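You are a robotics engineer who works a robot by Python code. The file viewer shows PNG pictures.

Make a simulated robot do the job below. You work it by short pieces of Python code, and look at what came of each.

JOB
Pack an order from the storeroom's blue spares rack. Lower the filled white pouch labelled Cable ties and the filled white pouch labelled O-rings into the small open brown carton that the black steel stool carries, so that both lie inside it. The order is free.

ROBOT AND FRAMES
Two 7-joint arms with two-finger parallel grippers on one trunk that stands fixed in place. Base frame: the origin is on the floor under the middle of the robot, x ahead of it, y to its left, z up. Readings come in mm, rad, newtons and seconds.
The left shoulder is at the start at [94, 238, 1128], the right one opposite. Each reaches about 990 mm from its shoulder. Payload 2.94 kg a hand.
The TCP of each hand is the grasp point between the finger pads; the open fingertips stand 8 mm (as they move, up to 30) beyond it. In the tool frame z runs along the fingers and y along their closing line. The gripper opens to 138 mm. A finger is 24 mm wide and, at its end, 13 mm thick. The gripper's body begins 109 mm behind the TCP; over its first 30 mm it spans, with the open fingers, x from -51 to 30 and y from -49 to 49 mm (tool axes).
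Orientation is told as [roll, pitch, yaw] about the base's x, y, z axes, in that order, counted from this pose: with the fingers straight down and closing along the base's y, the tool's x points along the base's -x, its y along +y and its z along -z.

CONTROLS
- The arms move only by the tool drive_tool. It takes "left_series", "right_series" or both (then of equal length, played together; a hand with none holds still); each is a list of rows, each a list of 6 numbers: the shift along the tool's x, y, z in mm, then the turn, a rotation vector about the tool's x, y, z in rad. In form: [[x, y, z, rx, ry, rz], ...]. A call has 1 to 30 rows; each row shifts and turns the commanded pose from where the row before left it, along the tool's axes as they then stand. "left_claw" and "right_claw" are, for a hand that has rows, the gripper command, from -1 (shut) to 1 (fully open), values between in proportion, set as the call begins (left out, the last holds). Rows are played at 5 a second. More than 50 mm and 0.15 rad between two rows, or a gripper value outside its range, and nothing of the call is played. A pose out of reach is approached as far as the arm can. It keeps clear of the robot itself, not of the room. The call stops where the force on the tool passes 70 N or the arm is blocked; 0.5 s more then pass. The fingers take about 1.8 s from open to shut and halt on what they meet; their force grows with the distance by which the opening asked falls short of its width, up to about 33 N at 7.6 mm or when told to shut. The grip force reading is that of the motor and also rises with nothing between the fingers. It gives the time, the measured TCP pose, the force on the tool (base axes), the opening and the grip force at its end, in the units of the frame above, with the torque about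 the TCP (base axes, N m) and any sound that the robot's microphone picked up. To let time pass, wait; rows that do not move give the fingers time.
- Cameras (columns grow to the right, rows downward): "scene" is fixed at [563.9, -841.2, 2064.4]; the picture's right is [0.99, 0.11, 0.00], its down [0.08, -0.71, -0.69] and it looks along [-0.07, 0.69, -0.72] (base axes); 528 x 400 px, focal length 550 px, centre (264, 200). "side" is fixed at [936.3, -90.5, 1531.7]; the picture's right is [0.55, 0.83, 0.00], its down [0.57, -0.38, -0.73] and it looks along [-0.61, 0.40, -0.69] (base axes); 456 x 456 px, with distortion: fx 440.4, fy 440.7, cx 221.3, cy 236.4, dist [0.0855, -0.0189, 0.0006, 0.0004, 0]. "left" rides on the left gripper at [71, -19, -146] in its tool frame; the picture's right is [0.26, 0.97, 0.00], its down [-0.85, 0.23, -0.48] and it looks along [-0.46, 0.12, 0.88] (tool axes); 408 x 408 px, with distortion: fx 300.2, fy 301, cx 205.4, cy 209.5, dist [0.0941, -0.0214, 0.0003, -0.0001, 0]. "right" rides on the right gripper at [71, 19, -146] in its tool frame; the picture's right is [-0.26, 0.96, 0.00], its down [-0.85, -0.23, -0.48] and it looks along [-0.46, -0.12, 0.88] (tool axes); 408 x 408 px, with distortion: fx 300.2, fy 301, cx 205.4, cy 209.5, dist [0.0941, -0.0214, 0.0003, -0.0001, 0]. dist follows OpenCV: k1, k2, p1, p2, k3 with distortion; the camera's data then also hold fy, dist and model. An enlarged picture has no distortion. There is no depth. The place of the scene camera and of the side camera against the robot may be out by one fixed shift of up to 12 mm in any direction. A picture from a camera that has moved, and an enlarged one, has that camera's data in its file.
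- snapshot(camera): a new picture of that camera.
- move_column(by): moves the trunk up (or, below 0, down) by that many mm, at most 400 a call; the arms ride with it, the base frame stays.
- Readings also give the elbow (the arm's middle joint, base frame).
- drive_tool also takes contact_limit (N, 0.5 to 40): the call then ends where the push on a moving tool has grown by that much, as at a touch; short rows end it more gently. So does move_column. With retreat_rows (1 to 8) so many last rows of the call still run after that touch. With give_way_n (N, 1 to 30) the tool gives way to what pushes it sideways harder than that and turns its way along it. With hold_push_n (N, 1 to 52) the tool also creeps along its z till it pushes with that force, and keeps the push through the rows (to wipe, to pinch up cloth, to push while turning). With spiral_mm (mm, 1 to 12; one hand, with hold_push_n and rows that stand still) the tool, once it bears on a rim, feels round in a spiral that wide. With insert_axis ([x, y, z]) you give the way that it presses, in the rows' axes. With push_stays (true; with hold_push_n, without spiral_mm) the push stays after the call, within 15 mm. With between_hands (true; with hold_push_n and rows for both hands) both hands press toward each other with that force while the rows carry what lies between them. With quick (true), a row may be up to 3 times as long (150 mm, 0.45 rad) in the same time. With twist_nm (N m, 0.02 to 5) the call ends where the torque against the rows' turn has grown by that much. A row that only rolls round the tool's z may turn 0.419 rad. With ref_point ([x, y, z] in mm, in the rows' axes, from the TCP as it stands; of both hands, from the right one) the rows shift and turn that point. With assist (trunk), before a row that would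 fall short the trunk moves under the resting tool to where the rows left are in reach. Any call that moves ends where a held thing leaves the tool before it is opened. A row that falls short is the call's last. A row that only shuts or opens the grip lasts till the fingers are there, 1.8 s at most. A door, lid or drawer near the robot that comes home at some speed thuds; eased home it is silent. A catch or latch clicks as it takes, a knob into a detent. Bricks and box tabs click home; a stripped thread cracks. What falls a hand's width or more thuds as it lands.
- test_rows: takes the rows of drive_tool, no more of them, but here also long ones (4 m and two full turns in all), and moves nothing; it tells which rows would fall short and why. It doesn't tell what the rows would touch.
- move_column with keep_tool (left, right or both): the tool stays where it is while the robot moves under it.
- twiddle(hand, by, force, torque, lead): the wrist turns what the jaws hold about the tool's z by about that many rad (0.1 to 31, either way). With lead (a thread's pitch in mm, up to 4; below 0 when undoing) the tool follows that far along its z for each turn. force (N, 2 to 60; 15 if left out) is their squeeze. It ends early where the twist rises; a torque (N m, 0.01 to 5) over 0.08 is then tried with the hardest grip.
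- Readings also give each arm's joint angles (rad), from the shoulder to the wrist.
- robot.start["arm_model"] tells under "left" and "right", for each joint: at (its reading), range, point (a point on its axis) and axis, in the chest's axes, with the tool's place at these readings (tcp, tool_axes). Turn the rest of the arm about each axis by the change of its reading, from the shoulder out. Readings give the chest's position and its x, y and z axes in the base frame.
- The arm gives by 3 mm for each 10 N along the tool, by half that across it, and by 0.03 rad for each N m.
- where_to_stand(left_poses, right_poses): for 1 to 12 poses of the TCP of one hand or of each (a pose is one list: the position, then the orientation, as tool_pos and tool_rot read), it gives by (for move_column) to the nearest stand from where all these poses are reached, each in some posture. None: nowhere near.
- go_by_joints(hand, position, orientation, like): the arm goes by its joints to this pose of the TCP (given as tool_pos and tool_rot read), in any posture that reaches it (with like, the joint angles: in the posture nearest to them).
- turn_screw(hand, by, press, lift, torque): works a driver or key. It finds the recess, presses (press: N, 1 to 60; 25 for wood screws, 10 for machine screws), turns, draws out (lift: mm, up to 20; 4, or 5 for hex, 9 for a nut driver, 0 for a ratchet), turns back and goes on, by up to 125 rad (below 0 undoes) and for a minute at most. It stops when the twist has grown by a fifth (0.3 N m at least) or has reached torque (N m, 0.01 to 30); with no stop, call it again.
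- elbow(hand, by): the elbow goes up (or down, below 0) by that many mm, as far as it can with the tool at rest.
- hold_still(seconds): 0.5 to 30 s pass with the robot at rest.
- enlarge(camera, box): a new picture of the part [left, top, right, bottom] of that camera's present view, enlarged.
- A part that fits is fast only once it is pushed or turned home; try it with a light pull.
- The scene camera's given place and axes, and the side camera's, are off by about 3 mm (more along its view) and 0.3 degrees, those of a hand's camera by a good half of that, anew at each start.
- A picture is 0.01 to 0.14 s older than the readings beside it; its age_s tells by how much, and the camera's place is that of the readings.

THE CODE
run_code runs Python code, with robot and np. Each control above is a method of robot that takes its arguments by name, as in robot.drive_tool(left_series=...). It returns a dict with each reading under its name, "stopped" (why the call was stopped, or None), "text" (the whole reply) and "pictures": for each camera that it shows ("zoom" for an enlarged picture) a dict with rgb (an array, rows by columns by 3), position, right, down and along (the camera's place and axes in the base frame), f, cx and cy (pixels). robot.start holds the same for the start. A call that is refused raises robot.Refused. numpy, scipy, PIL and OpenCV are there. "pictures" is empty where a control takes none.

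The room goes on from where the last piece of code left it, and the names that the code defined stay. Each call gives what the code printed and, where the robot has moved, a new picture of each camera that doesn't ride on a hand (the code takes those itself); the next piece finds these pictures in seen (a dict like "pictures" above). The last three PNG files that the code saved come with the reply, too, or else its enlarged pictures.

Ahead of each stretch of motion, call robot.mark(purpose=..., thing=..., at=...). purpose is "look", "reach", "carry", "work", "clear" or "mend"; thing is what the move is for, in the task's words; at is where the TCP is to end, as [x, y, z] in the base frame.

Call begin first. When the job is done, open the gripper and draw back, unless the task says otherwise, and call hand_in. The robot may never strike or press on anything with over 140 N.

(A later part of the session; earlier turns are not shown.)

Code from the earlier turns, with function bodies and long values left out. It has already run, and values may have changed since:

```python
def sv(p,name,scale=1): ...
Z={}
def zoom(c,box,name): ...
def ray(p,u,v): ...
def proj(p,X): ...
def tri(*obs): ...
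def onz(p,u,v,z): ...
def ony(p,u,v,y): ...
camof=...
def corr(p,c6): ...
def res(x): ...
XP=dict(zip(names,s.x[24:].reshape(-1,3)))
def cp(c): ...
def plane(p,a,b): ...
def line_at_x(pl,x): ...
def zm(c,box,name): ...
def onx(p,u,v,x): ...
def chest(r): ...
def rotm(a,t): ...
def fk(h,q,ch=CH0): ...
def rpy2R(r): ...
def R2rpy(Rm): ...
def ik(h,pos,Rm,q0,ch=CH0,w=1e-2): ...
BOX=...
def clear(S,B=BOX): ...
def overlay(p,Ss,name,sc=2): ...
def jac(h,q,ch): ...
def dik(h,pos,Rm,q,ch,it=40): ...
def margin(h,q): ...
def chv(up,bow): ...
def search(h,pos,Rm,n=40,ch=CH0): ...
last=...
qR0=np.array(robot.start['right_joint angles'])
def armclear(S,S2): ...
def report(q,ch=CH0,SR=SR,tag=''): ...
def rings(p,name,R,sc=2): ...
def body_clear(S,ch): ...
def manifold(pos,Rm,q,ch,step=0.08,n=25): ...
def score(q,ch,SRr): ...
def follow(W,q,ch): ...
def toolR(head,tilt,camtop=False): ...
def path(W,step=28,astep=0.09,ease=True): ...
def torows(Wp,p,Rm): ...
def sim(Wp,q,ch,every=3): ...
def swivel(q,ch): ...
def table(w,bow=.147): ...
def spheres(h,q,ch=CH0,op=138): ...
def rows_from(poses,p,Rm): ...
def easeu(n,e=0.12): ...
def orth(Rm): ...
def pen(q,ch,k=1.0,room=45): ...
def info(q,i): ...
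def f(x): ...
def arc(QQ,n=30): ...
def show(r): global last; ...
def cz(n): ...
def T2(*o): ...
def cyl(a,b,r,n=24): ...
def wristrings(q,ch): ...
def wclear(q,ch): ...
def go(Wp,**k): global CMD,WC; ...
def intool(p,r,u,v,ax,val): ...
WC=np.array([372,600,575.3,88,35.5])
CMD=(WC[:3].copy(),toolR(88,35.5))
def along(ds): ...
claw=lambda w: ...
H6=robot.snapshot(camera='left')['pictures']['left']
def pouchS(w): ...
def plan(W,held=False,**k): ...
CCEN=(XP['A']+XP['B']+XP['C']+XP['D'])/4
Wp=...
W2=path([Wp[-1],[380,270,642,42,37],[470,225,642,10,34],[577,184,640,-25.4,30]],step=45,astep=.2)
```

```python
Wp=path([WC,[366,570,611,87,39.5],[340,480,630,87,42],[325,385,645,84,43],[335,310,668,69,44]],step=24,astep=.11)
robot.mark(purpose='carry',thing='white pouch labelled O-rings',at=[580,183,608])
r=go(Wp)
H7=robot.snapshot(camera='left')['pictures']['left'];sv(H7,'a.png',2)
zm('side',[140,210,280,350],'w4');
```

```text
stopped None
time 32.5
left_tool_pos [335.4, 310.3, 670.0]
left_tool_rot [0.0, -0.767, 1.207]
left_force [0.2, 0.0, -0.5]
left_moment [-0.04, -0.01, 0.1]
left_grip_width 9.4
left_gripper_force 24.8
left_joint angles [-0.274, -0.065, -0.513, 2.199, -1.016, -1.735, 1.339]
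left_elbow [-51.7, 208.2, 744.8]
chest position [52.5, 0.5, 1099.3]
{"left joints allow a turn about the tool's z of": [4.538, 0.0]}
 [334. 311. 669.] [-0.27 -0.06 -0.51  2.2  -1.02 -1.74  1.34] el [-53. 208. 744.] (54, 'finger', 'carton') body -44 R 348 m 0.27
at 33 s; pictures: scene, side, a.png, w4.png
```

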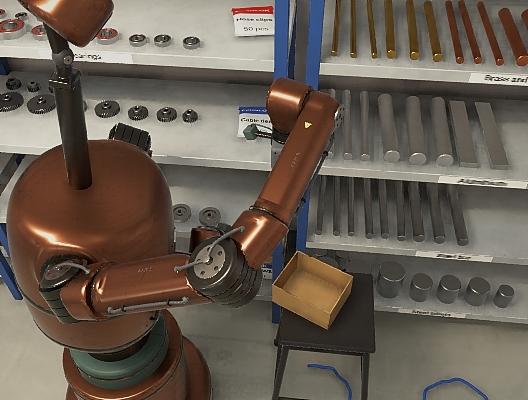

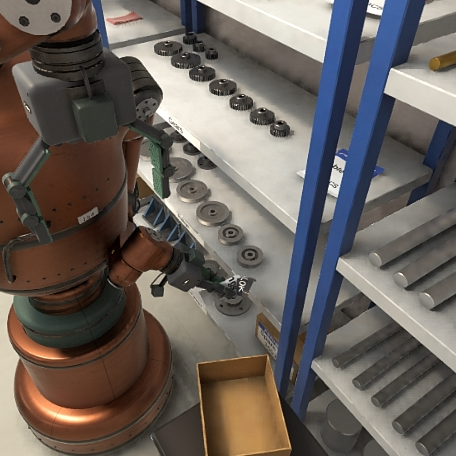

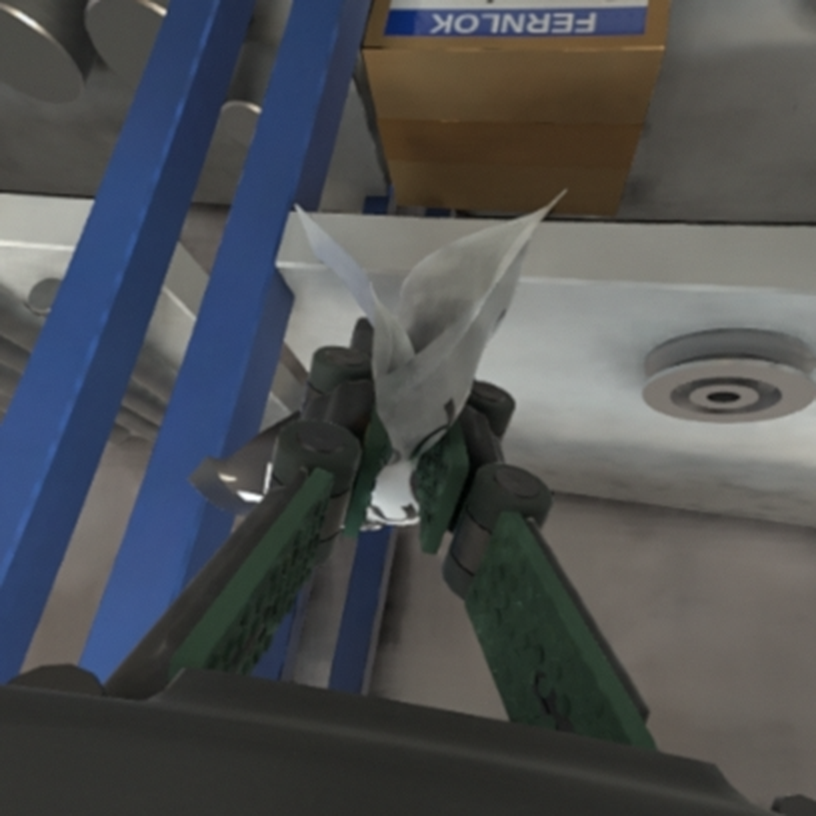

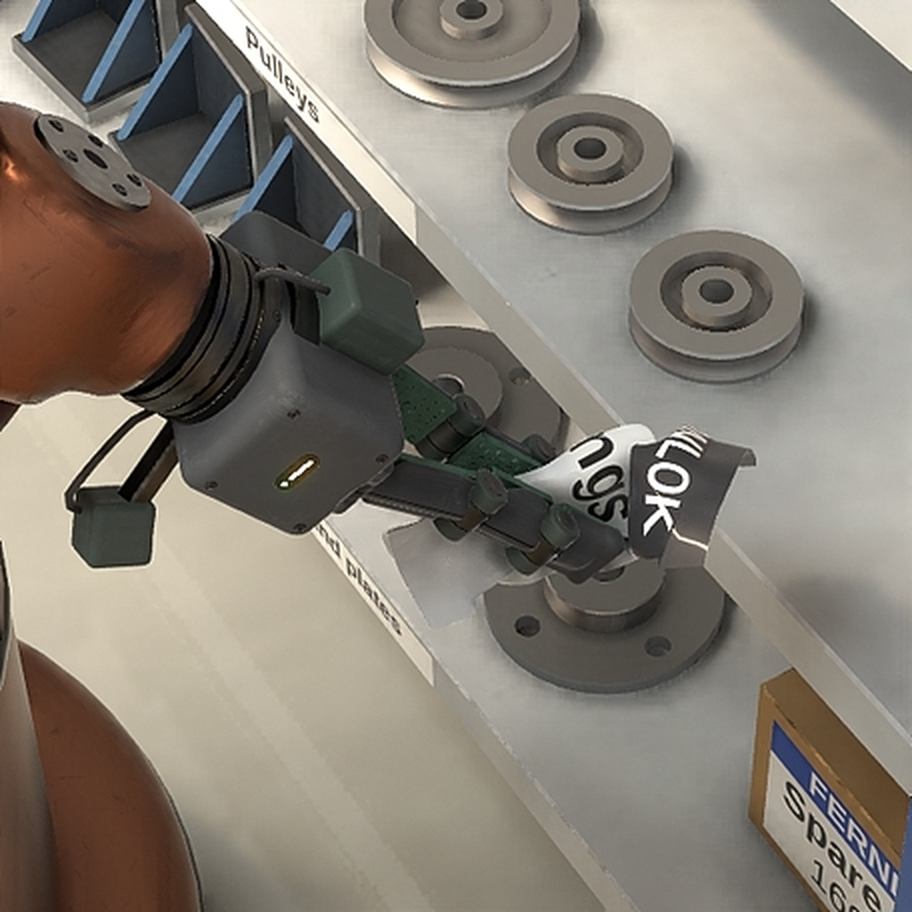

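```python
Z['H7']=H7;camof['H7']='left'
Tp=np.array(last['left_tool_pos']);Rt=rpy2R(last['left_tool_rot'])
PT=[]
for a,b in[((294,204),(440,628)),((191,477),(704,566)),((207,459),(664,566)),((377,381),(384,533))]:
    X,e=T2(('H7',*a,2),('w4',*b,2));l=Rt.T@(X-Tp);PT.append(l);print(X,e,l.round(),[(toolR(0,t)@l).round() for t in(35,25)])
ux=(XP['C']+XP['D']-XP['A']-XP['B']);ux[2]=0;ux/=np.linalg.norm(ux);uy=np.cross([0,0,1],ux);RC=np.c_[ux,uy,[0,0,1]];print(np.degrees(np.arctan2(ux[1],ux[0])))
def dcarton(X):
    l=RC.T@(X-CCEN);return np.linalg.norm(np.maximum(0,[abs(l[0])-100,abs(l[1])-80,l[2]]))
def ppts(w):
    Rm=toolR(w[3],w[4]);return [w[:3]+Rm@(l*[1,s,1]) for l in PT[:3]+[np.array([15,10,35.])] for s in(1,-1)]
BX={k:v for k,v in BOX.items() if k not in('carton','stool')}
cands=[[[385,275,715,52,44],[470,228,742,22,40],[580,183,740,-25.4,28]],
[[385,265,715,58,46],[480,215,742,35,42],[580,183,740,-25.4,28]],
[[395,280,715,45,38],[480,235,742,15,32],[580,183,740,-25.4,28]]]
for W in cands:
    Wp=path([WC]+W,step=24,astep=.11)
    print(len(Wp),[round(min(dcarton(x) for x in ppts(w))) for w in Wp],[clear([(x,0,'p') for x in ppts(w)],BX)[0] for w in Wp][:10])
    print(robot.test_rows(left_series=torows(Wp,*CMD))['text'])
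    sim(np.r_[Wp,path([Wp[-1],[580,183,606,-25.4,30]])],np.array(last['left_joint angles']),chest(last),5)
```

```text
[350.  249.9 656.7] [0.2, 0.2] [ 46. -35. -26.] [array([-53., -35.,  -5.]), array([-53., -35.,   4.])]
[404.9 331.1 695.4] [0.1, 0.1] [-49. -58.  12.] [array([ 48., -58.,  18.]), array([ 50., -58.,  10.])]
[394.7 320.4 691.7] [0.3, 0.3] [-37. -52.   6.] [array([ 34., -52.,  17.]), array([ 36., -52.,  11.])]
[324.9 242.1 693.1] [0.3, 0.3] [ 33. -14. -63.] [array([-63., -14.,  33.]), array([-56., -14.,  44.])]
-25.3554646407497
19 [136, 128, 118, 109, 101, 95, 79, 65, 54, 47, 45, 45, 45, 44, 44, 43, 43, 42, 42] [90, 96, 107, 109, 96, 88, 87, 95, 105, 114]
every row is in reach
0 e0 [339. 307. 673.] [-0.27 -0.06 -0.53  2.21 -1.02 -1.74  1.32] el [-51. 209. 743.] (51, 'finger', 'carton') body -46 R 345 m 0.27
5 e0 [407. 261. 726.] [-0.12 -0.01 -0.6   2.32 -0.89 -1.74  0.98] el [ -1. 230. 729.] (57, 'finger', 'carton') body -41 R 296 m 0.2
10 e0 [491. 218. 742.] [ 0.09  0.09 -0.48  2.37 -0.4  -1.75  0.58] el [ 78. 267. 721.] (72, 'finger', 'carton') body 20 R 247 m 0.14
15 e0 [560. 189. 741.] [ 0.32  0.21 -0.29  2.27  0.18 -1.81  0.24] el [172. 311. 738.] (72, 'finger', 'carton') body 78 R 203 m 0.2
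20 e0 [580. 183. 699.] [ 0.33  0.25 -0.28  2.13  0.31 -1.7   0.09] el [178. 326. 742.] (30, 'finger', 'carton') body 92 R 223 m 0.3
24 e0 [580. 183. 606.] [ 0.22  0.24 -0.32  1.97  0.25 -1.41  0.03] el [134. 325. 733.] (-13, 'finger', 'carton') body 78 R 312 m 0.55
22 [137, 131, 123, 114, 106, 95, 79, 61, 50, 46, 46, 46, 45, 45, 45, 45, 44, 44, 43, 43, 42, 42] [90, 96, 105, 119, 116, 108, 103, 106, 114, 121]
every row is in reach
0 e0 [338. 306. 672.] [-0.27 -0.07 -0.53  2.2  -1.03 -1.74  1.33] el [-50. 207. 743.] (52, 'finger', 'carton') body -46 R 345 m 0.27
5 e0 [400. 255. 722.] [-0.11 -0.08 -0.61  2.21 -1.04 -1.78  1.12] el [  5. 200. 730.] (52, 'finger', 'carton') body -51 R 294 m 0.23
10 e0 [493. 210. 742.] [ 0.1  -0.06 -0.52  2.23 -0.7  -1.75  0.76] el [ 83. 210. 723.] (72, 'finger', 'carton') body -14 R 236 m 0.25
15 e0 [551. 190. 742.] [ 0.25  0.05 -0.36  2.25 -0.19 -1.77  0.4 ] el [143. 253. 727.] (72, 'finger', 'carton') body 26 R 208 m 0.24
20 e0 [579. 183. 740.] [ 0.39  0.18 -0.22  2.19  0.26 -1.85  0.07] el [199. 297. 744.] (71, 'finger', 'carton') body 77 R 183 m 0.16
25 e0 [580. 183. 647.] [ 0.25  0.18 -0.26  2.04  0.23 -1.56 -0.01] el [147. 304. 731.] (-12, 'finger', 'carton') body 65 R 270 m 0.44
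27 e0 [580. 183. 606.] [ 0.21  0.18 -0.27  1.96  0.22 -1.43 -0.04] el [130. 303. 728.] (-13, 'finger', 'carton') body 60 R 309 m 0.55
19 [136, 128, 117, 106, 97, 91, 88, 75, 62, 53, 46, 44, 44, 44, 44, 43, 43, 42, 42] [89, 93, 101, 103, 87, 75, 70, 76, 86, 98]
every row is in reach
0 e0 [339. 308. 672.] [-0.27 -0.06 -0.52  2.21 -1.01 -1.73  1.31] el [-51. 210. 744.] (51, 'finger', 'carton') body -45 R 345 m 0.27
5 e0 [402. 276. 718.] [-0.11  0.   -0.52  2.38 -0.74 -1.8   0.89] el [  4. 235. 727.] (51, 'finger', 'carton') body -28 R 290 m 0.13
10 e0 [484. 233. 742.] [ 0.14  0.07 -0.38  2.39 -0.29 -1.9   0.52] el [101. 261. 722.] (73, 'finger', 'carton') body 23 R 231 m 0.11
15 e0 [558. 195. 741.] [ 0.33  0.17 -0.25  2.25  0.17 -1.87  0.19] el [178. 297. 737.] (72, 'finger', 'carton') body 70 R 193 m 0.14
20 e0 [580. 183. 699.] [ 0.33  0.21 -0.25  2.13  0.28 -1.72  0.05] el [176. 311. 739.] (30, 'finger', 'carton') body 80 R 221 m 0.29
24 e0 [580. 183. 606.] [ 0.21  0.2  -0.29  1.96  0.23 -1.43 -0.01] el [131. 311. 730.] (-13, 'finger', 'carton') body 66 R 310 m 0.55
at 34 s; pictures: scene, side
```

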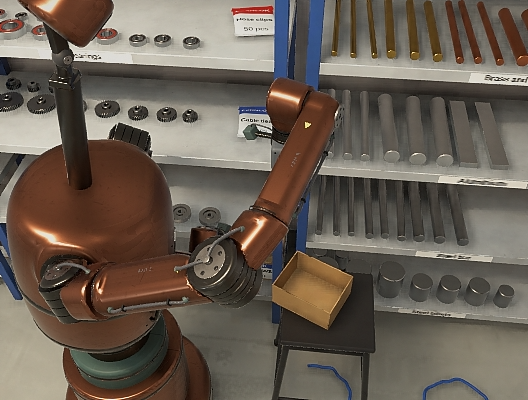

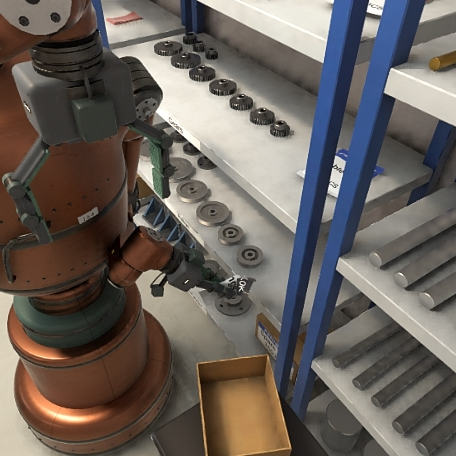

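```python
PL=CCEN-17*ux
Wp=path([WC,[385,275,715,52,44],[470,228,740,22,40],[560,190,735,-17,30],[PL[0],PL[1],708,-25.4,28]],step=24,astep=.11)
print([round(min(dcarton(x) for x in ppts(w))) for w in Wp])
r=go(Wp)
H8=robot.snapshot(camera='left')['pictures']['left'];sv(H8,'a.png',2)
zm('side',[160,310,306,456],'w5');zm('right',[210,0,380,170],'w6');
```

```text
[136, 128, 118, 109, 101, 95, 78, 63, 53, 45, 43, 43, 42, 41, 39, 38, 30, 17, 10]
stopped None
time 37.8
left_tool_pos [575.8, 184.5, 708.0]
left_tool_rot [0.004, -0.489, -0.446]
left_force [0.1, 0.7, -0.8]
left_moment [0.08, -0.02, -0.01]
left_grip_width 9.4
left_gripper_force 25.2
left_joint angles [0.34, 0.234, -0.255, 2.155, 0.3, -1.756, 0.073]
left_elbow [178.6, 313.5, 741.2]
chest position [52.9, 0.7, 1098.4]
{"left joints allow a turn about the tool's z of": [5.061, -1.222]}
 [577. 185. 708.] [ 0.34  0.23 -0.26  2.15  0.3  -1.76  0.07] el [182. 319. 741.] (39, 'finger', 'carton') body 88 R 213 m 0.25
at 39 s; pictures: scene, side, a.png, w5.png, w6.png
```

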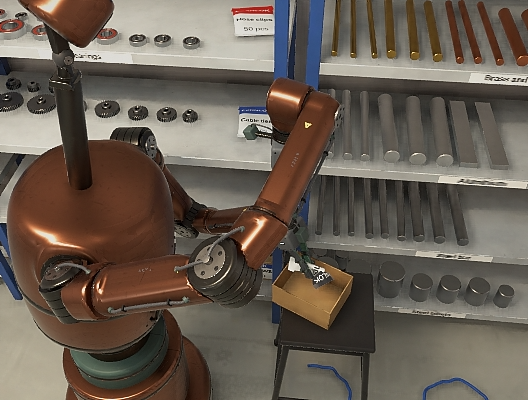

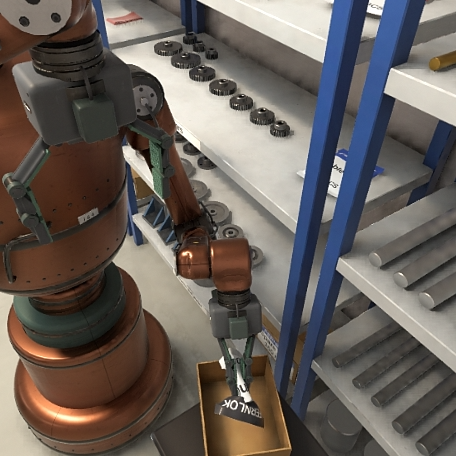

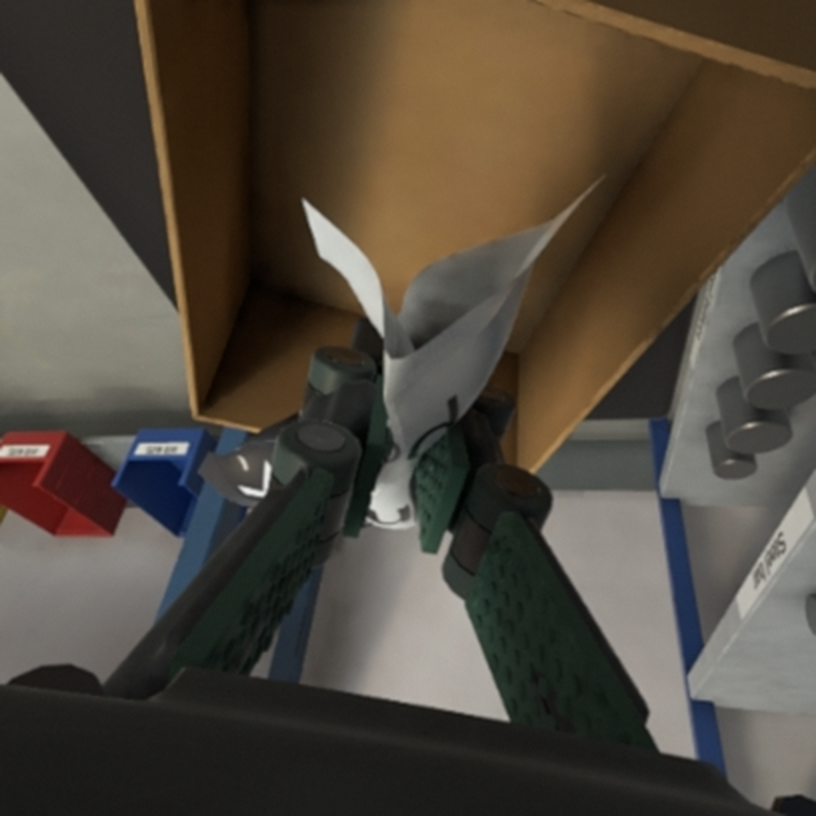

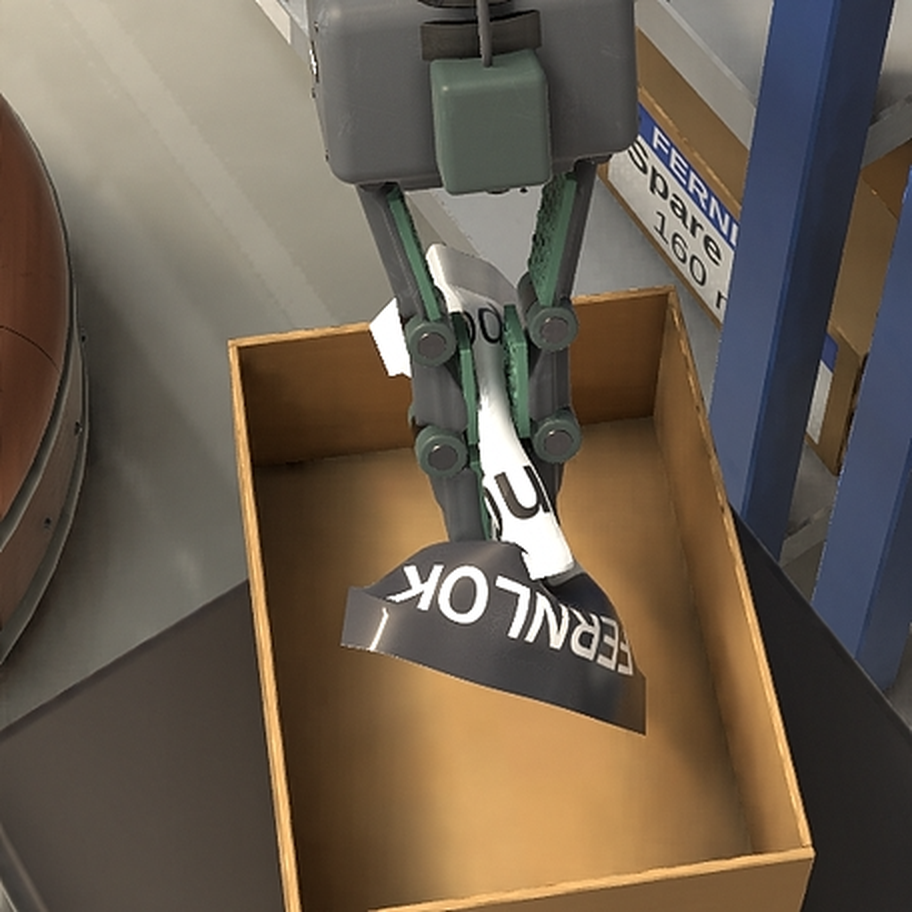

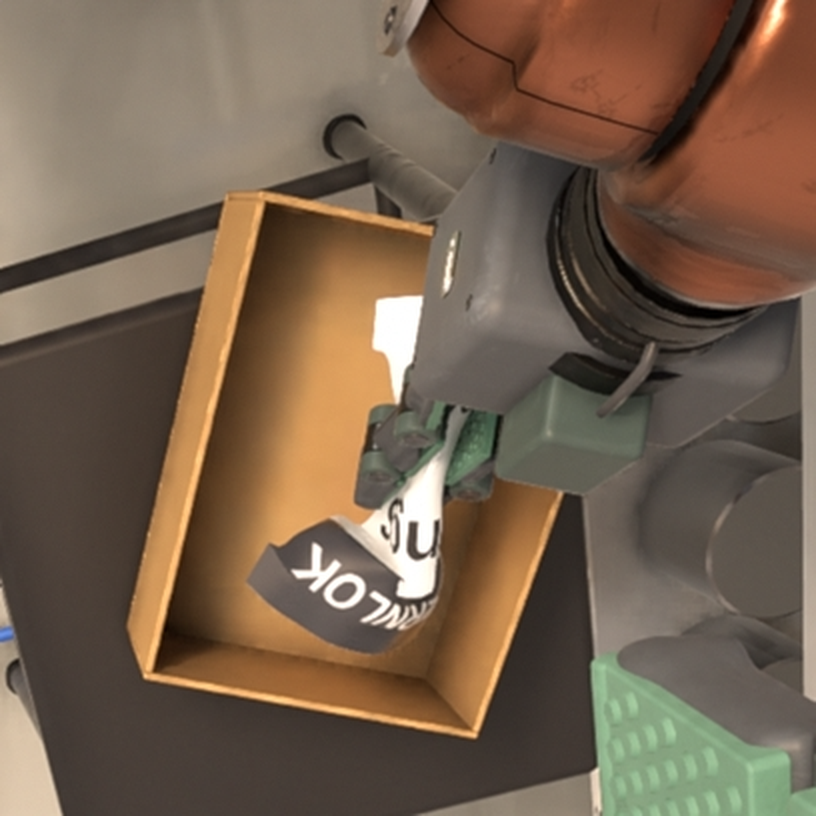

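```python
PL=CCEN-12*ux+np.array([1,0,0])
Wp=path([WC,[PL[0],PL[1],613,-25.4,30]],step=15)
r=go(Wp)
if r['stopped'] is None:
    robot.mark(purpose='clear',thing='white pouch labelled O-rings',at=[570,188,720])
    r=go(along([0,0,0,0,-1,-3,-5]),left_claw=claw(98))
H9=robot.snapshot(camera='left')['pictures']['left'];sv(H9,'a.png',2)
zm('side',[160,310,306,456],'w5');zm('right',[210,0,380,170],'w6');
```

```text
stopped None
time 44.5
left_tool_pos [582.6, 181.4, 613.5]
left_tool_rot [-0.006, -0.528, -0.443]
left_force [-0.5, 0.2, 1.4]
left_moment [-0.06, -0.05, -0.01]
left_grip_width 8.8
left_gripper_force 24.2
left_joint angles [0.225, 0.225, -0.3, 1.977, 0.25, -1.438, 0.014]
left_elbow [137.6, 318.5, 731.4]
chest position [52.7, 0.7, 1098.5]
{"left joints allow a turn about the tool's z of": [5.411, -0.873]}
 [582. 182. 614.] [ 0.22  0.22 -0.3   1.98  0.25 -1.44  0.01] el [137. 319. 731.] (-13, 'finger', 'carton') body 74 R 304 m 0.54
stopped None
time 47.7
left_tool_pos [580.6, 182.4, 618.6]
left_tool_rot [-0.003, -0.524, -0.447]
left_force [-0.3, 0.4, 0.3]
left_moment [0.01, 0.05, -0.01]
left_grip_width 98.4
left_gripper_force 0.0
left_joint angles [0.223, 0.229, -0.302, 1.993, 0.248, -1.452, 0.016]
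left_elbow [137.4, 322.8, 732.5]
chest position [52.9, 0.6, 1098.4]
{"left joints allow a turn about the tool's z of": [5.411, -1.047]}
 [580. 183. 618.] [ 0.22  0.23 -0.3   1.99  0.25 -1.45  0.02] el [136. 320. 731.] (-13, 'finger', 'carton') body 75 R 301 m 0.52
at 48 s; pictures: scene, side, a.png, w5.png, w6.png
```

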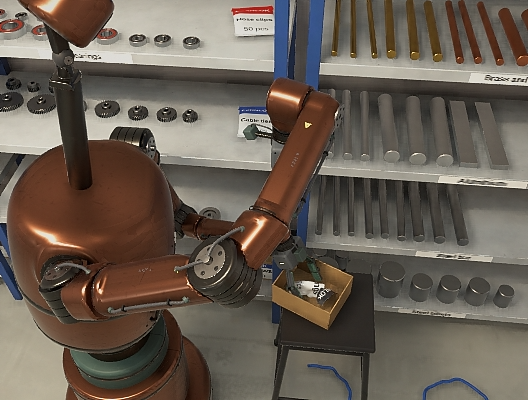

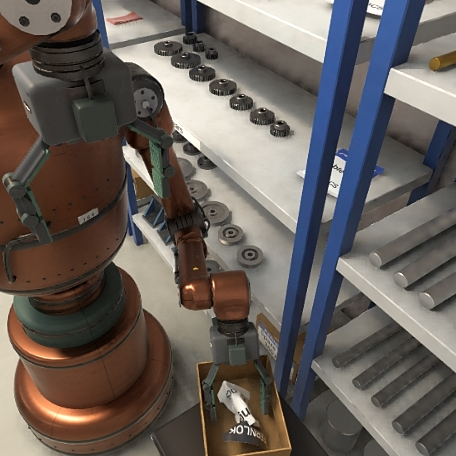

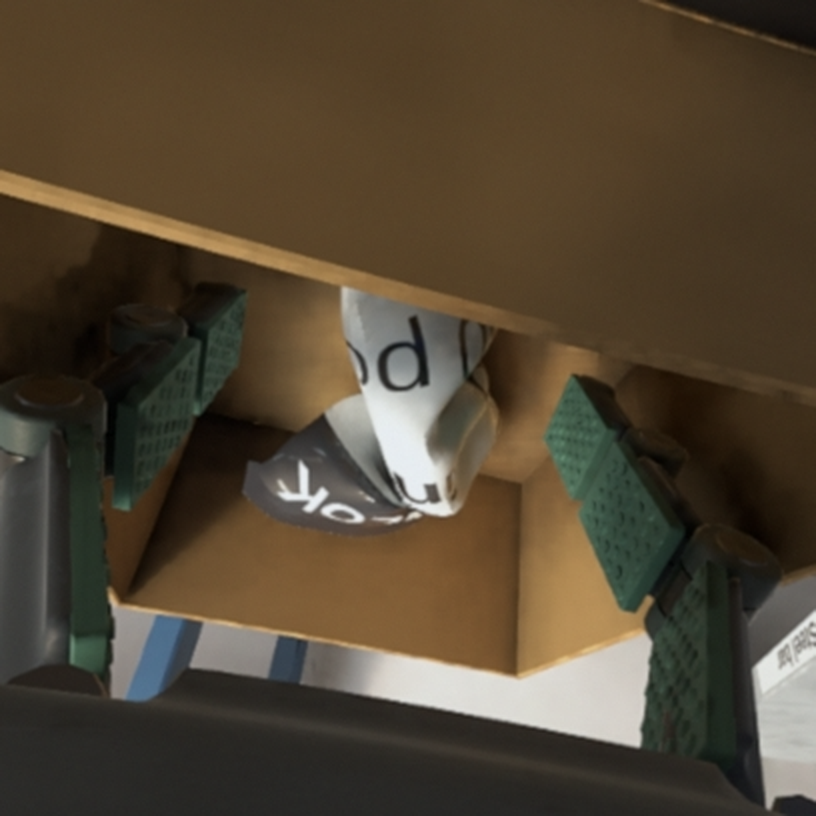

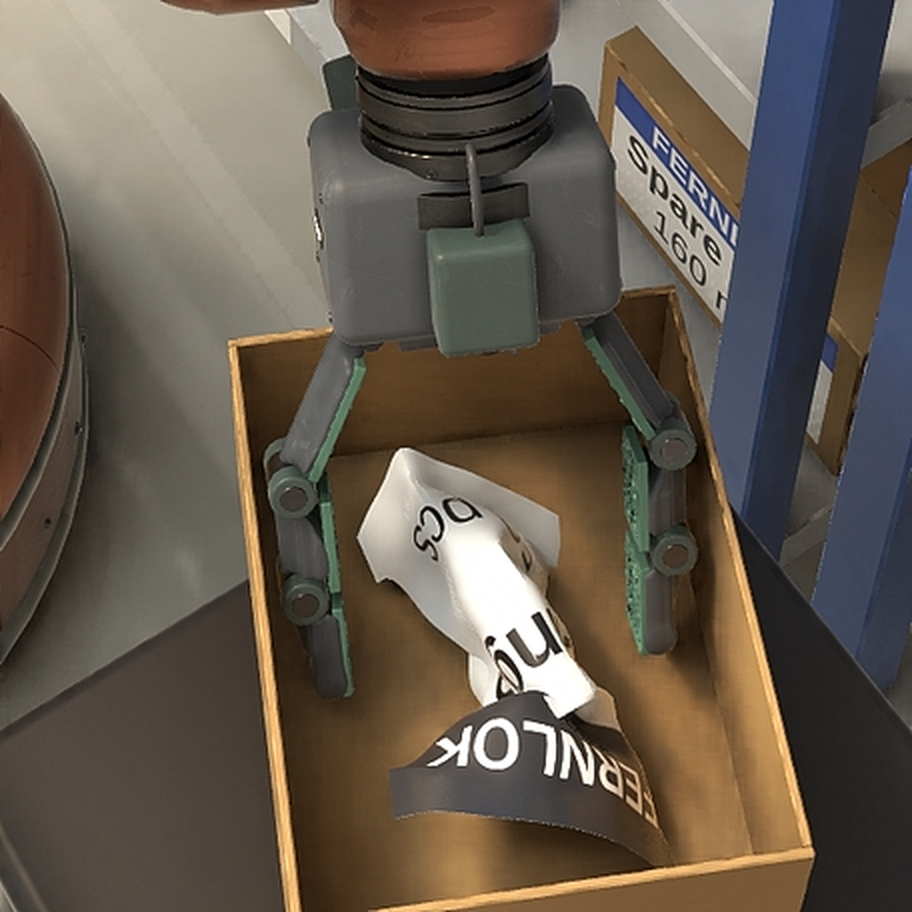

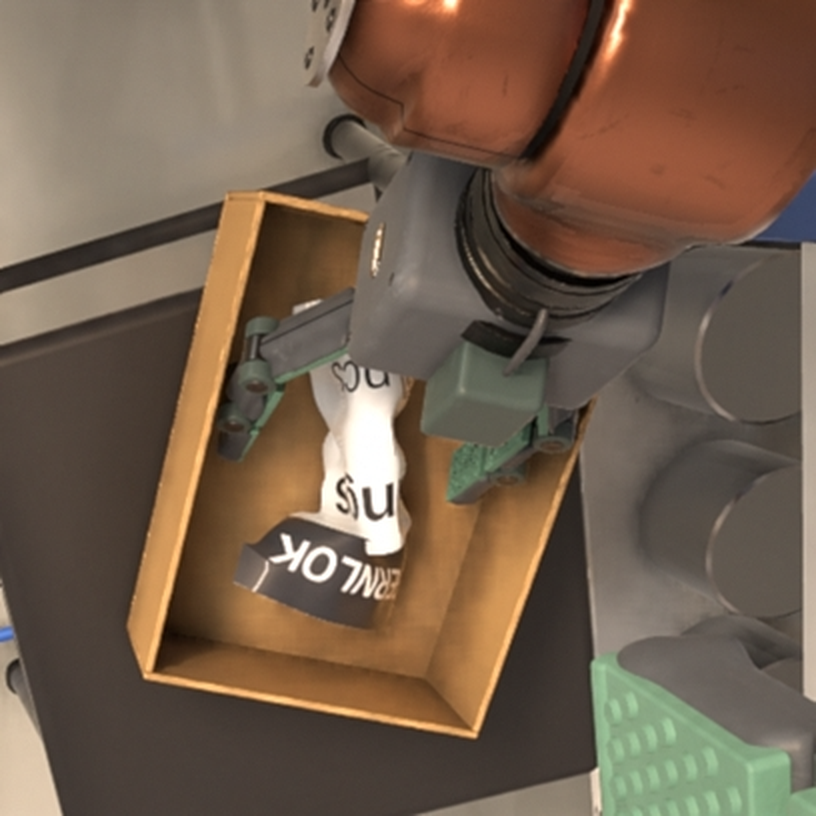

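```python
U=WC.copy();U[:3]+=-14*ux+np.array([0,0,62]);U2=U.copy();U2[:3]+=-14*ux+np.array([0,0,26]);U2[3]=-22
Wp=path([WC,U,U2,[485,222,720,15,38]],step=22,astep=.11)
def fing(w,op): 
    Rm=toolR(w[3],w[4]);return [w[:3]+Rm@np.array([x,s*(op/2+y),z]) for s in(1,-1) for x,y,z in[(12,13,24),(15,23,-15),(15,23,-55)]]
print([(round(min(p[2] for p in fing(w,98))),round(max(abs((p-CCEN)@uy) for p in fing(w,98)))) for w in Wp])
t=robot.test_rows(left_series=torows(Wp,*CMD))['text'];print(t)
if t.startswith('every'):
    r=go(Wp)
    S=spheres('left',r['left_joint angles'],chest(r),98);ym=max(c[1]+rr for c,rr,n in S);print('ymax',ym)
    if r['stopped'] is None and ym<385:
        robot.mark(purpose='reach',thing='white pouch labelled Cable ties',at=[370,600,936])
        r=robot.move_column(by=360);show(r);print(r['text'])
zm('side',[160,310,306,456],'w5')
```

```text
[(598, 72), (613, 72), (632, 72), (651, 72), (672, 73), (681, 75), (685, 77), (688, 80), (690, 83), (692, 86), (693, 88), (694, 89), (694, 90)]
every row is in reach
stopped None
time 50.9
left_tool_pos [485.4, 222.6, 721.8]
left_tool_rot [0.001, -0.661, 0.26]
left_force [-0.5, 0.0, -0.5]
left_moment [-0.02, -0.03, 0.01]
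left_grip_width 98.4
left_gripper_force 0.0
left_joint angles [0.019, 0.035, -0.456, 2.344, -0.445, -1.667, 0.546]
left_elbow [50.3, 245.6, 721.4]
chest position [52.8, 0.6, 1098.6]
{"left joints allow a turn about the tool's z of": [5.76, -0.175]}
 [484. 223. 721.] [ 0.02  0.04 -0.46  2.34 -0.44 -1.67  0.55] el [ 53. 248. 721.] (51, 'finger', 'carton') body 3 R 266 m 0.17
ymax 332.84945268982085
stopped None
time 55.6
left_tool_pos [485.6, 223.2, 1080.3]
left_tool_rot [0.005, -0.662, 0.259]
left_force [0.2, -0.1, -0.8]
left_moment [0.05, 0.0, -0.01]
left_grip_width 98.4
left_gripper_force 0.2
left_joint angles [0.003, 0.035, -0.424, 2.211, -0.375, -1.656, 0.557]
left_elbow [53.2, 249.5, 1088.0]
chest position [2.1, 0.6, 1459.3]
{}
 [ 485.  223. 1080.] [ 0.    0.04 -0.42  2.21 -0.38 -1.66  0.56] el [  51.  250. 1085.] (100, 'finger', 'post') body 8 R 265 m 0.3
time: 55.6
left_tool_pos: [485.6, 223.2, 1080.3]
left_tool_rot: [0.005, -0.662, 0.259]
left_force: [0.2, -0.1, -0.8]
left_moment: [0.05, 0.0, -0.01]
left_grip_width: 98.4
left_gripper_force: 0.2
left_joint angles: [0.003, 0.035, -0.424, 2.211, -0.375, -1.656, 0.557]
left_elbow: [53.2, 249.5, 1088.0]
right_tool_pos: [509.3, 18.6, 1543.1]
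right_tool_rot: [0.0, 0.002, -0.003]
right_force: [-0.3, -0.4, 0.5]
right_moment: [0.04, 0.01, 0.03]
right_grip_width: 137.8
right_gripper_force: 0.1
right_joint angles: [1.934, 0.562, -1.061, 1.073, -1.314, 2.009, -2.108]
right_elbow: [382.5, -266.5, 1647.6]
trunk travel left (down, up): [-630.0, 104.0]
chest position: [2.1, 0.6, 1459.3]
chest axes: [[1.0, 0.0, -0.0027], [0.0, 1.0, -0.0001], [0.0027, 0.0001, 1.0]]
at 56 s; pictures: scene, side, w5.png
```

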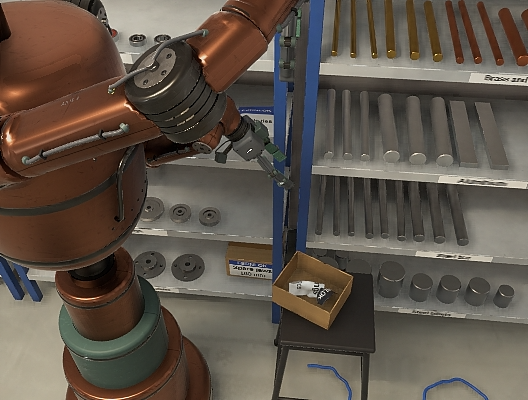

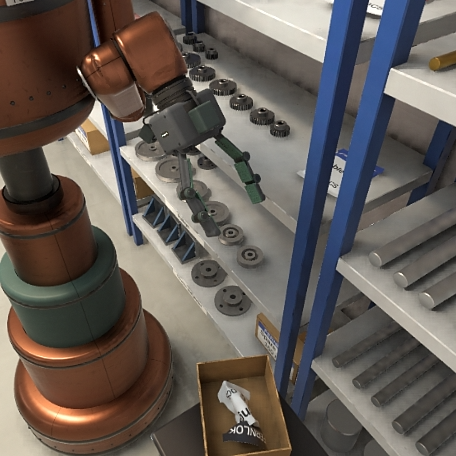

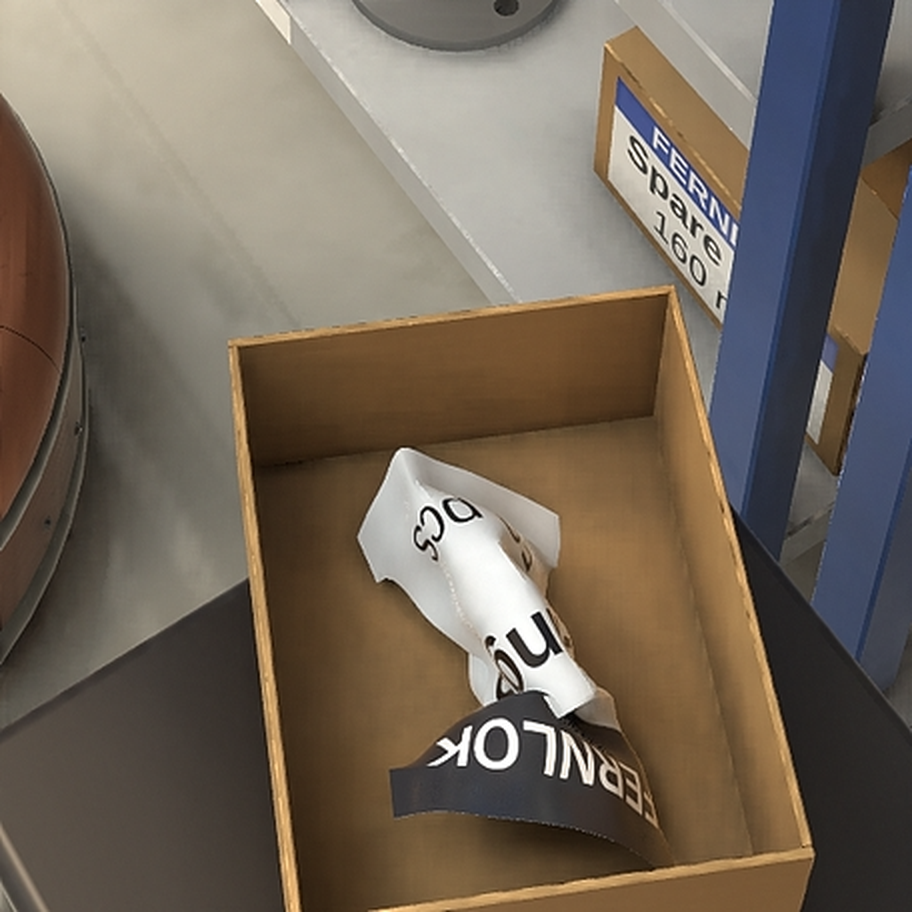

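```python
WC=np.array([485.3,222.7,1080.3,15,38]);CMD=(WC[:3].copy(),toolR(15,38))
last['left_grip_width']=133;qR0=np.array(last['right_joint angles'])
Wp,rw,ok,c=plan([[385,275,1040,50,43],[328,385,1003,74,43],[325,480,985,80,42],[368,584,962,88,37]],step=25,astep=.11)
if ok and c>14:
    r=go(Wp,left_claw=claw(132))
    H10=robot.snapshot(camera='left')['pictures']['left'];sv(H10,'a.png',2)
    zm('side',[230,60,400,230],'w2')
```

```text
24 103fi/pos 104fi/pos 104fi/pos 106fi/pos 111fi/pos 119fi/pos 128fi/pos 137fi/pos 130fi/mid 117fi/mid 99fi/pos 77fi/pos 58fi/pos 43fi/pos 36fi/pos 33fi/pos 33fi/pos 32fi/pos 29fi/pos 33fi/pos 24w/up 19w/up 19w/up 20w/up margin 0.28
 [368. 584. 962.] [-0.02  0.13  0.23  1.77 -0.49 -1.6   1.25] el [  45.  304. 1088.] (18, 'wrist', 'post') body 47 R 386 m 0.41
every row is in reach
stopped None
time 60.9
left_tool_pos [366.1, 583.8, 964.0]
left_tool_rot [0.004, -0.642, 1.536]
left_force [0.2, -0.3, 0.1]
left_moment [-0.01, 0.04, 0.03]
left_grip_width 132.6
left_gripper_force 0.0
left_joint angles [-0.021, 0.141, 0.222, 1.777, -0.476, -1.607, 1.258]
left_elbow [43.2, 308.6, 1088.5]
chest position [2.2, 0.8, 1459.1]
{"left joints allow a turn about the tool's z of": [5.585, -1.222]}
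 [367. 585. 962.] [-0.02  0.14  0.22  1.78 -0.48 -1.61  1.26] el [  44.  309. 1089.] (18, 'wrist', 'post') body 51 R 386 m 0.4
at 61 s; pictures: scene, side, a.png, w2.png
```

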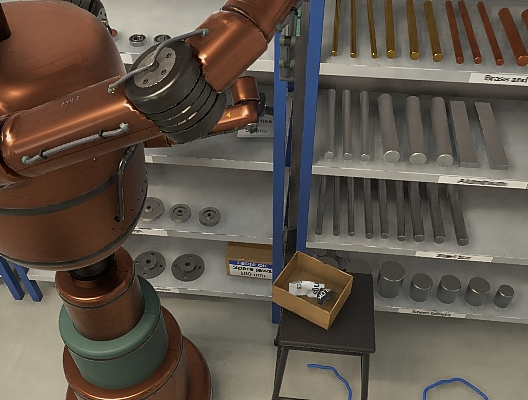

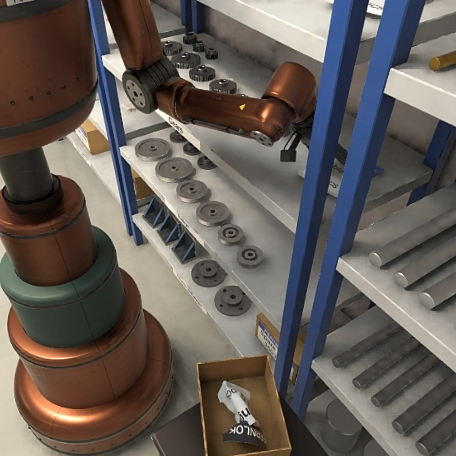

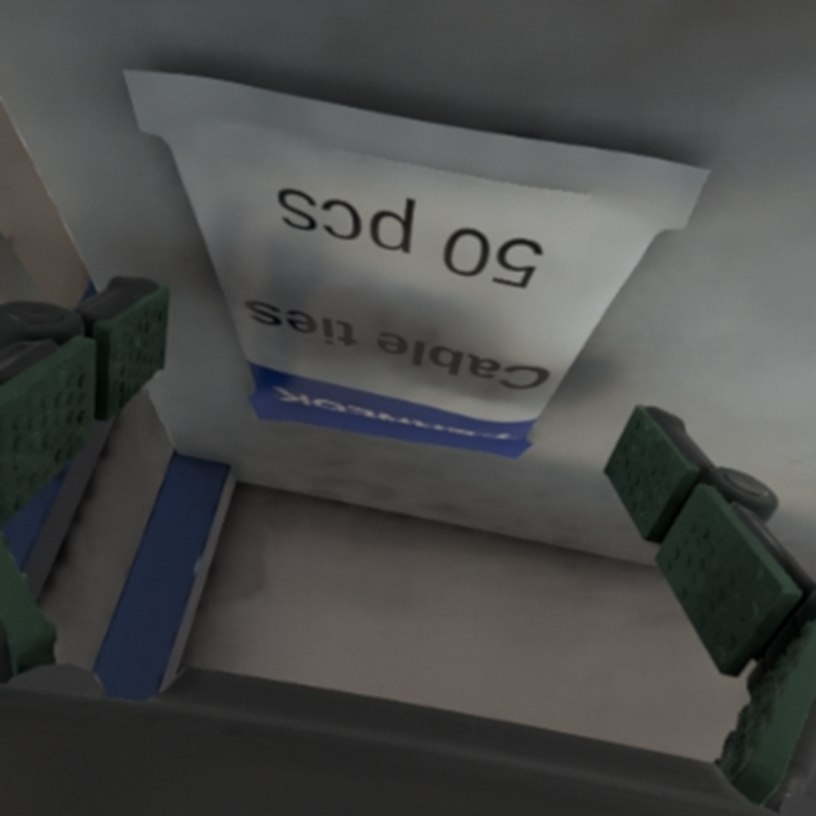

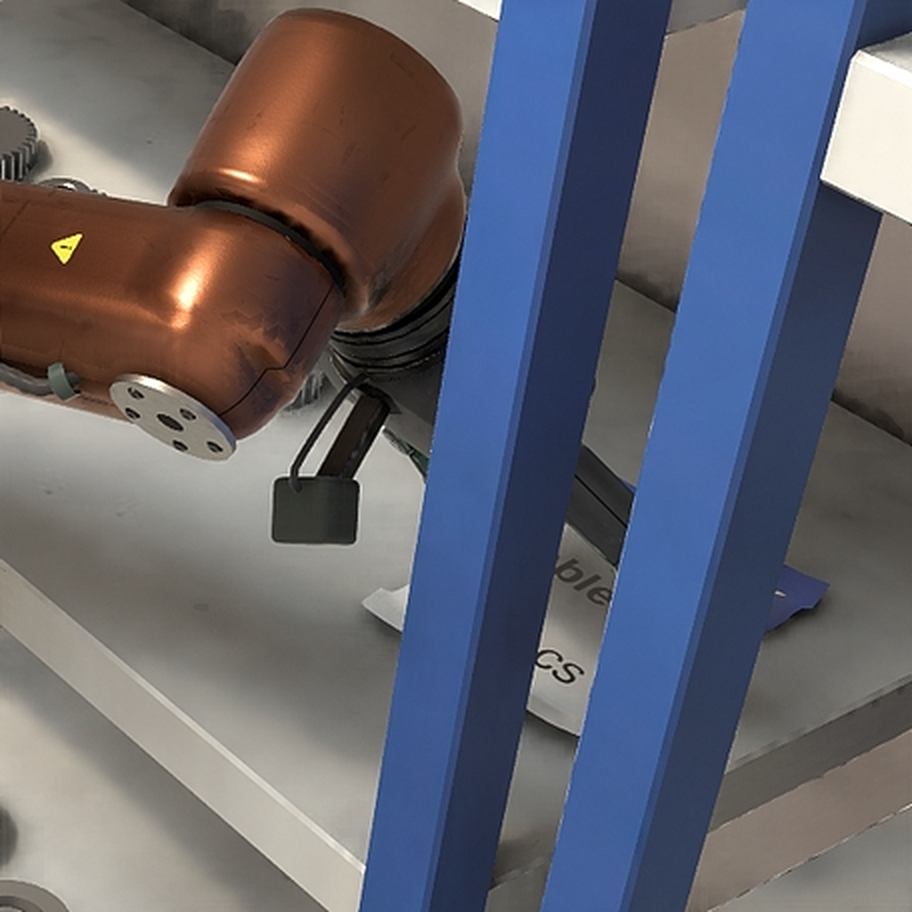

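```python
for z in(925,930):print(z,[onz(H10,u/2,v/2,z)[:2] for u,v in[(653,241),(587,340),(536,419),(172,155),(218,268),(250,362)]])
zm('scene',[265,245,365,335],'k1');zm('side',[180,340,290,450],'k2')
```

```text
925 [array([320.1, 546.6]), array([316.1, 590.8]), array([310.5, 648.9]), array([438.3, 558.8]), array([432.1, 599.2]), array([426.1, 655. ])]
930 [array([322.8, 541.8]), array([319.1, 584.1]), array([313.7, 639.6]), array([435.8, 553.5]), array([429.9, 592.2]), array([424.1, 645.4])]
at 61 s; pictures: k1.png, k2.png
```

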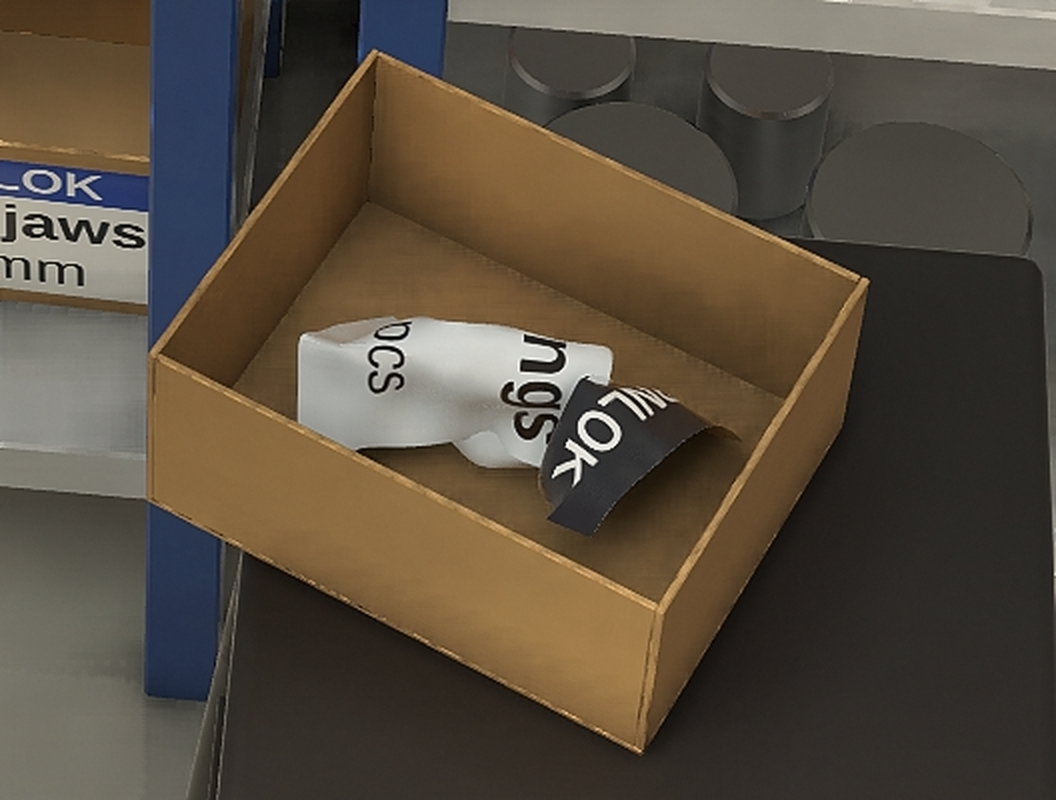

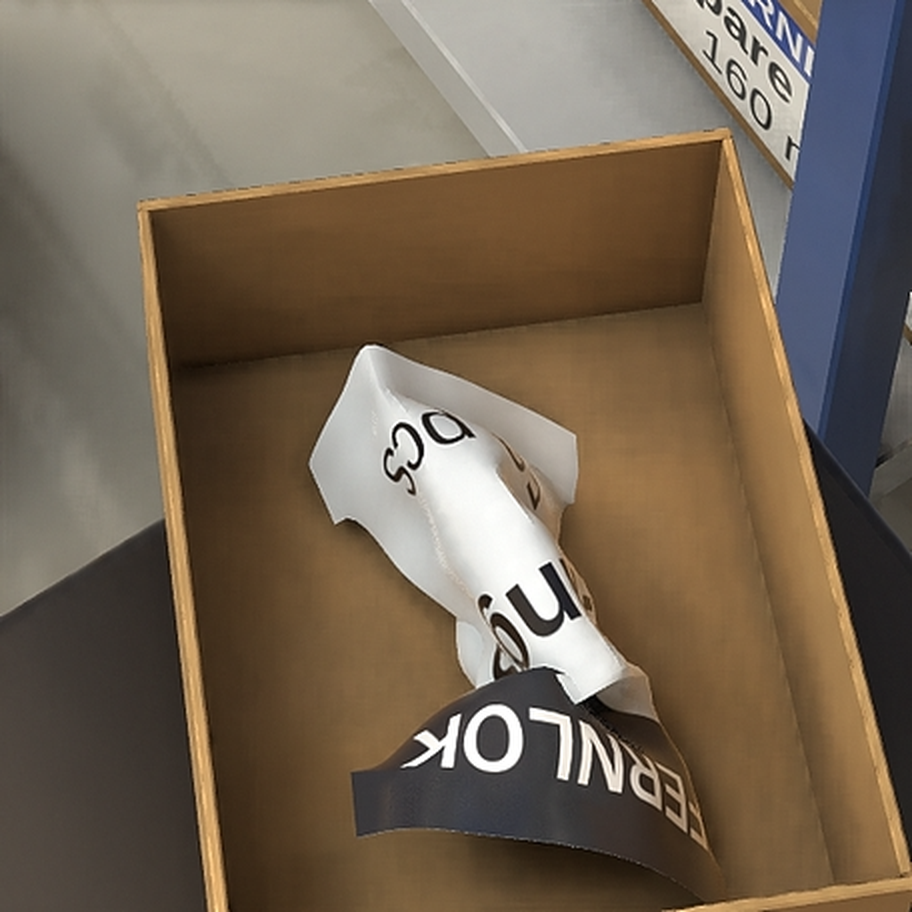

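```python
for n,a,b in[('ridge near',(301,335),(371,345)),('ridge far',(611,350),(620,672)),('n',(562,350),(560,600)),('far right',(592,535),(357,836)),('far right2',(547,517),(352,772)),('p',(398,330),(445,428))]:
    X,e=T2(('k1',*a,2),('k2',*b,2));print(n,(RC.T@(X-CCEN)).round(),e)
Wp=np.array([[370.5,591,953,88,36.5],[372.3,598,945,88,36],[372.7,602,939,88,35.5],[372.7,602,936,88,35.5],[372.7,602,934,88,35.5],[372.7,602,932.5,88,35.5],[372.7,602,931,88,35.5],[372.7,602,929.5,88,35.5]])
r=go(Wp,contact_limit=3)
H11=robot.snapshot(camera='left')['pictures']['left'];sv(H11,'a.png',2)
```

```text
ridge near [-71. -22. -37.] [0.1, 0.1]
ridge far [ 29.  26. -30.] [0.1, 0.1]
n [ 14.  13. -23.] [2.0, 2.0]
far right [ 58. -44. -34.] [0.2, 0.2]
far right2 [ 40. -42. -39.] [0.0, 0.0]
p [-40.  -7. -29.] [0.3, 0.3]
stopped stopped in row 8 (left hand): the force on the tool changed by as much as was asked; the commanded pose now lies on the row's line, as far along as the tool got
time 63.5
left_tool_pos [373.5, 600.9, 936.0]
left_tool_rot [0.0, -0.618, 1.537]
left_force [-0.2, -0.3, 2.0]
left_moment [0.03, 0.02, 0.01]
left_grip_width 132.6
left_gripper_force 1.2
left_joint angles [-0.009, 0.171, 0.241, 1.682, -0.426, -1.539, 1.283]
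left_elbow [47.3, 319.9, 1091.8]
chest position [2.0, 0.8, 1459.3]
{"left joints allow a turn about the tool's z of": [5.585, -1.571], 'stopped in row 8 (left hand)': "the force on the tool changed by as much as was asked; the commanded pose now lies on the row's line, as far along as the tool got"}
 [373. 603. 936.] [-0.01  0.17  0.24  1.68 -0.43 -1.54  1.28] el [  48.  321. 1091.] (6, 'finger', 'mid') body 61 R 386 m 0.47
at 64 s; pictures: scene, side, a.png
```

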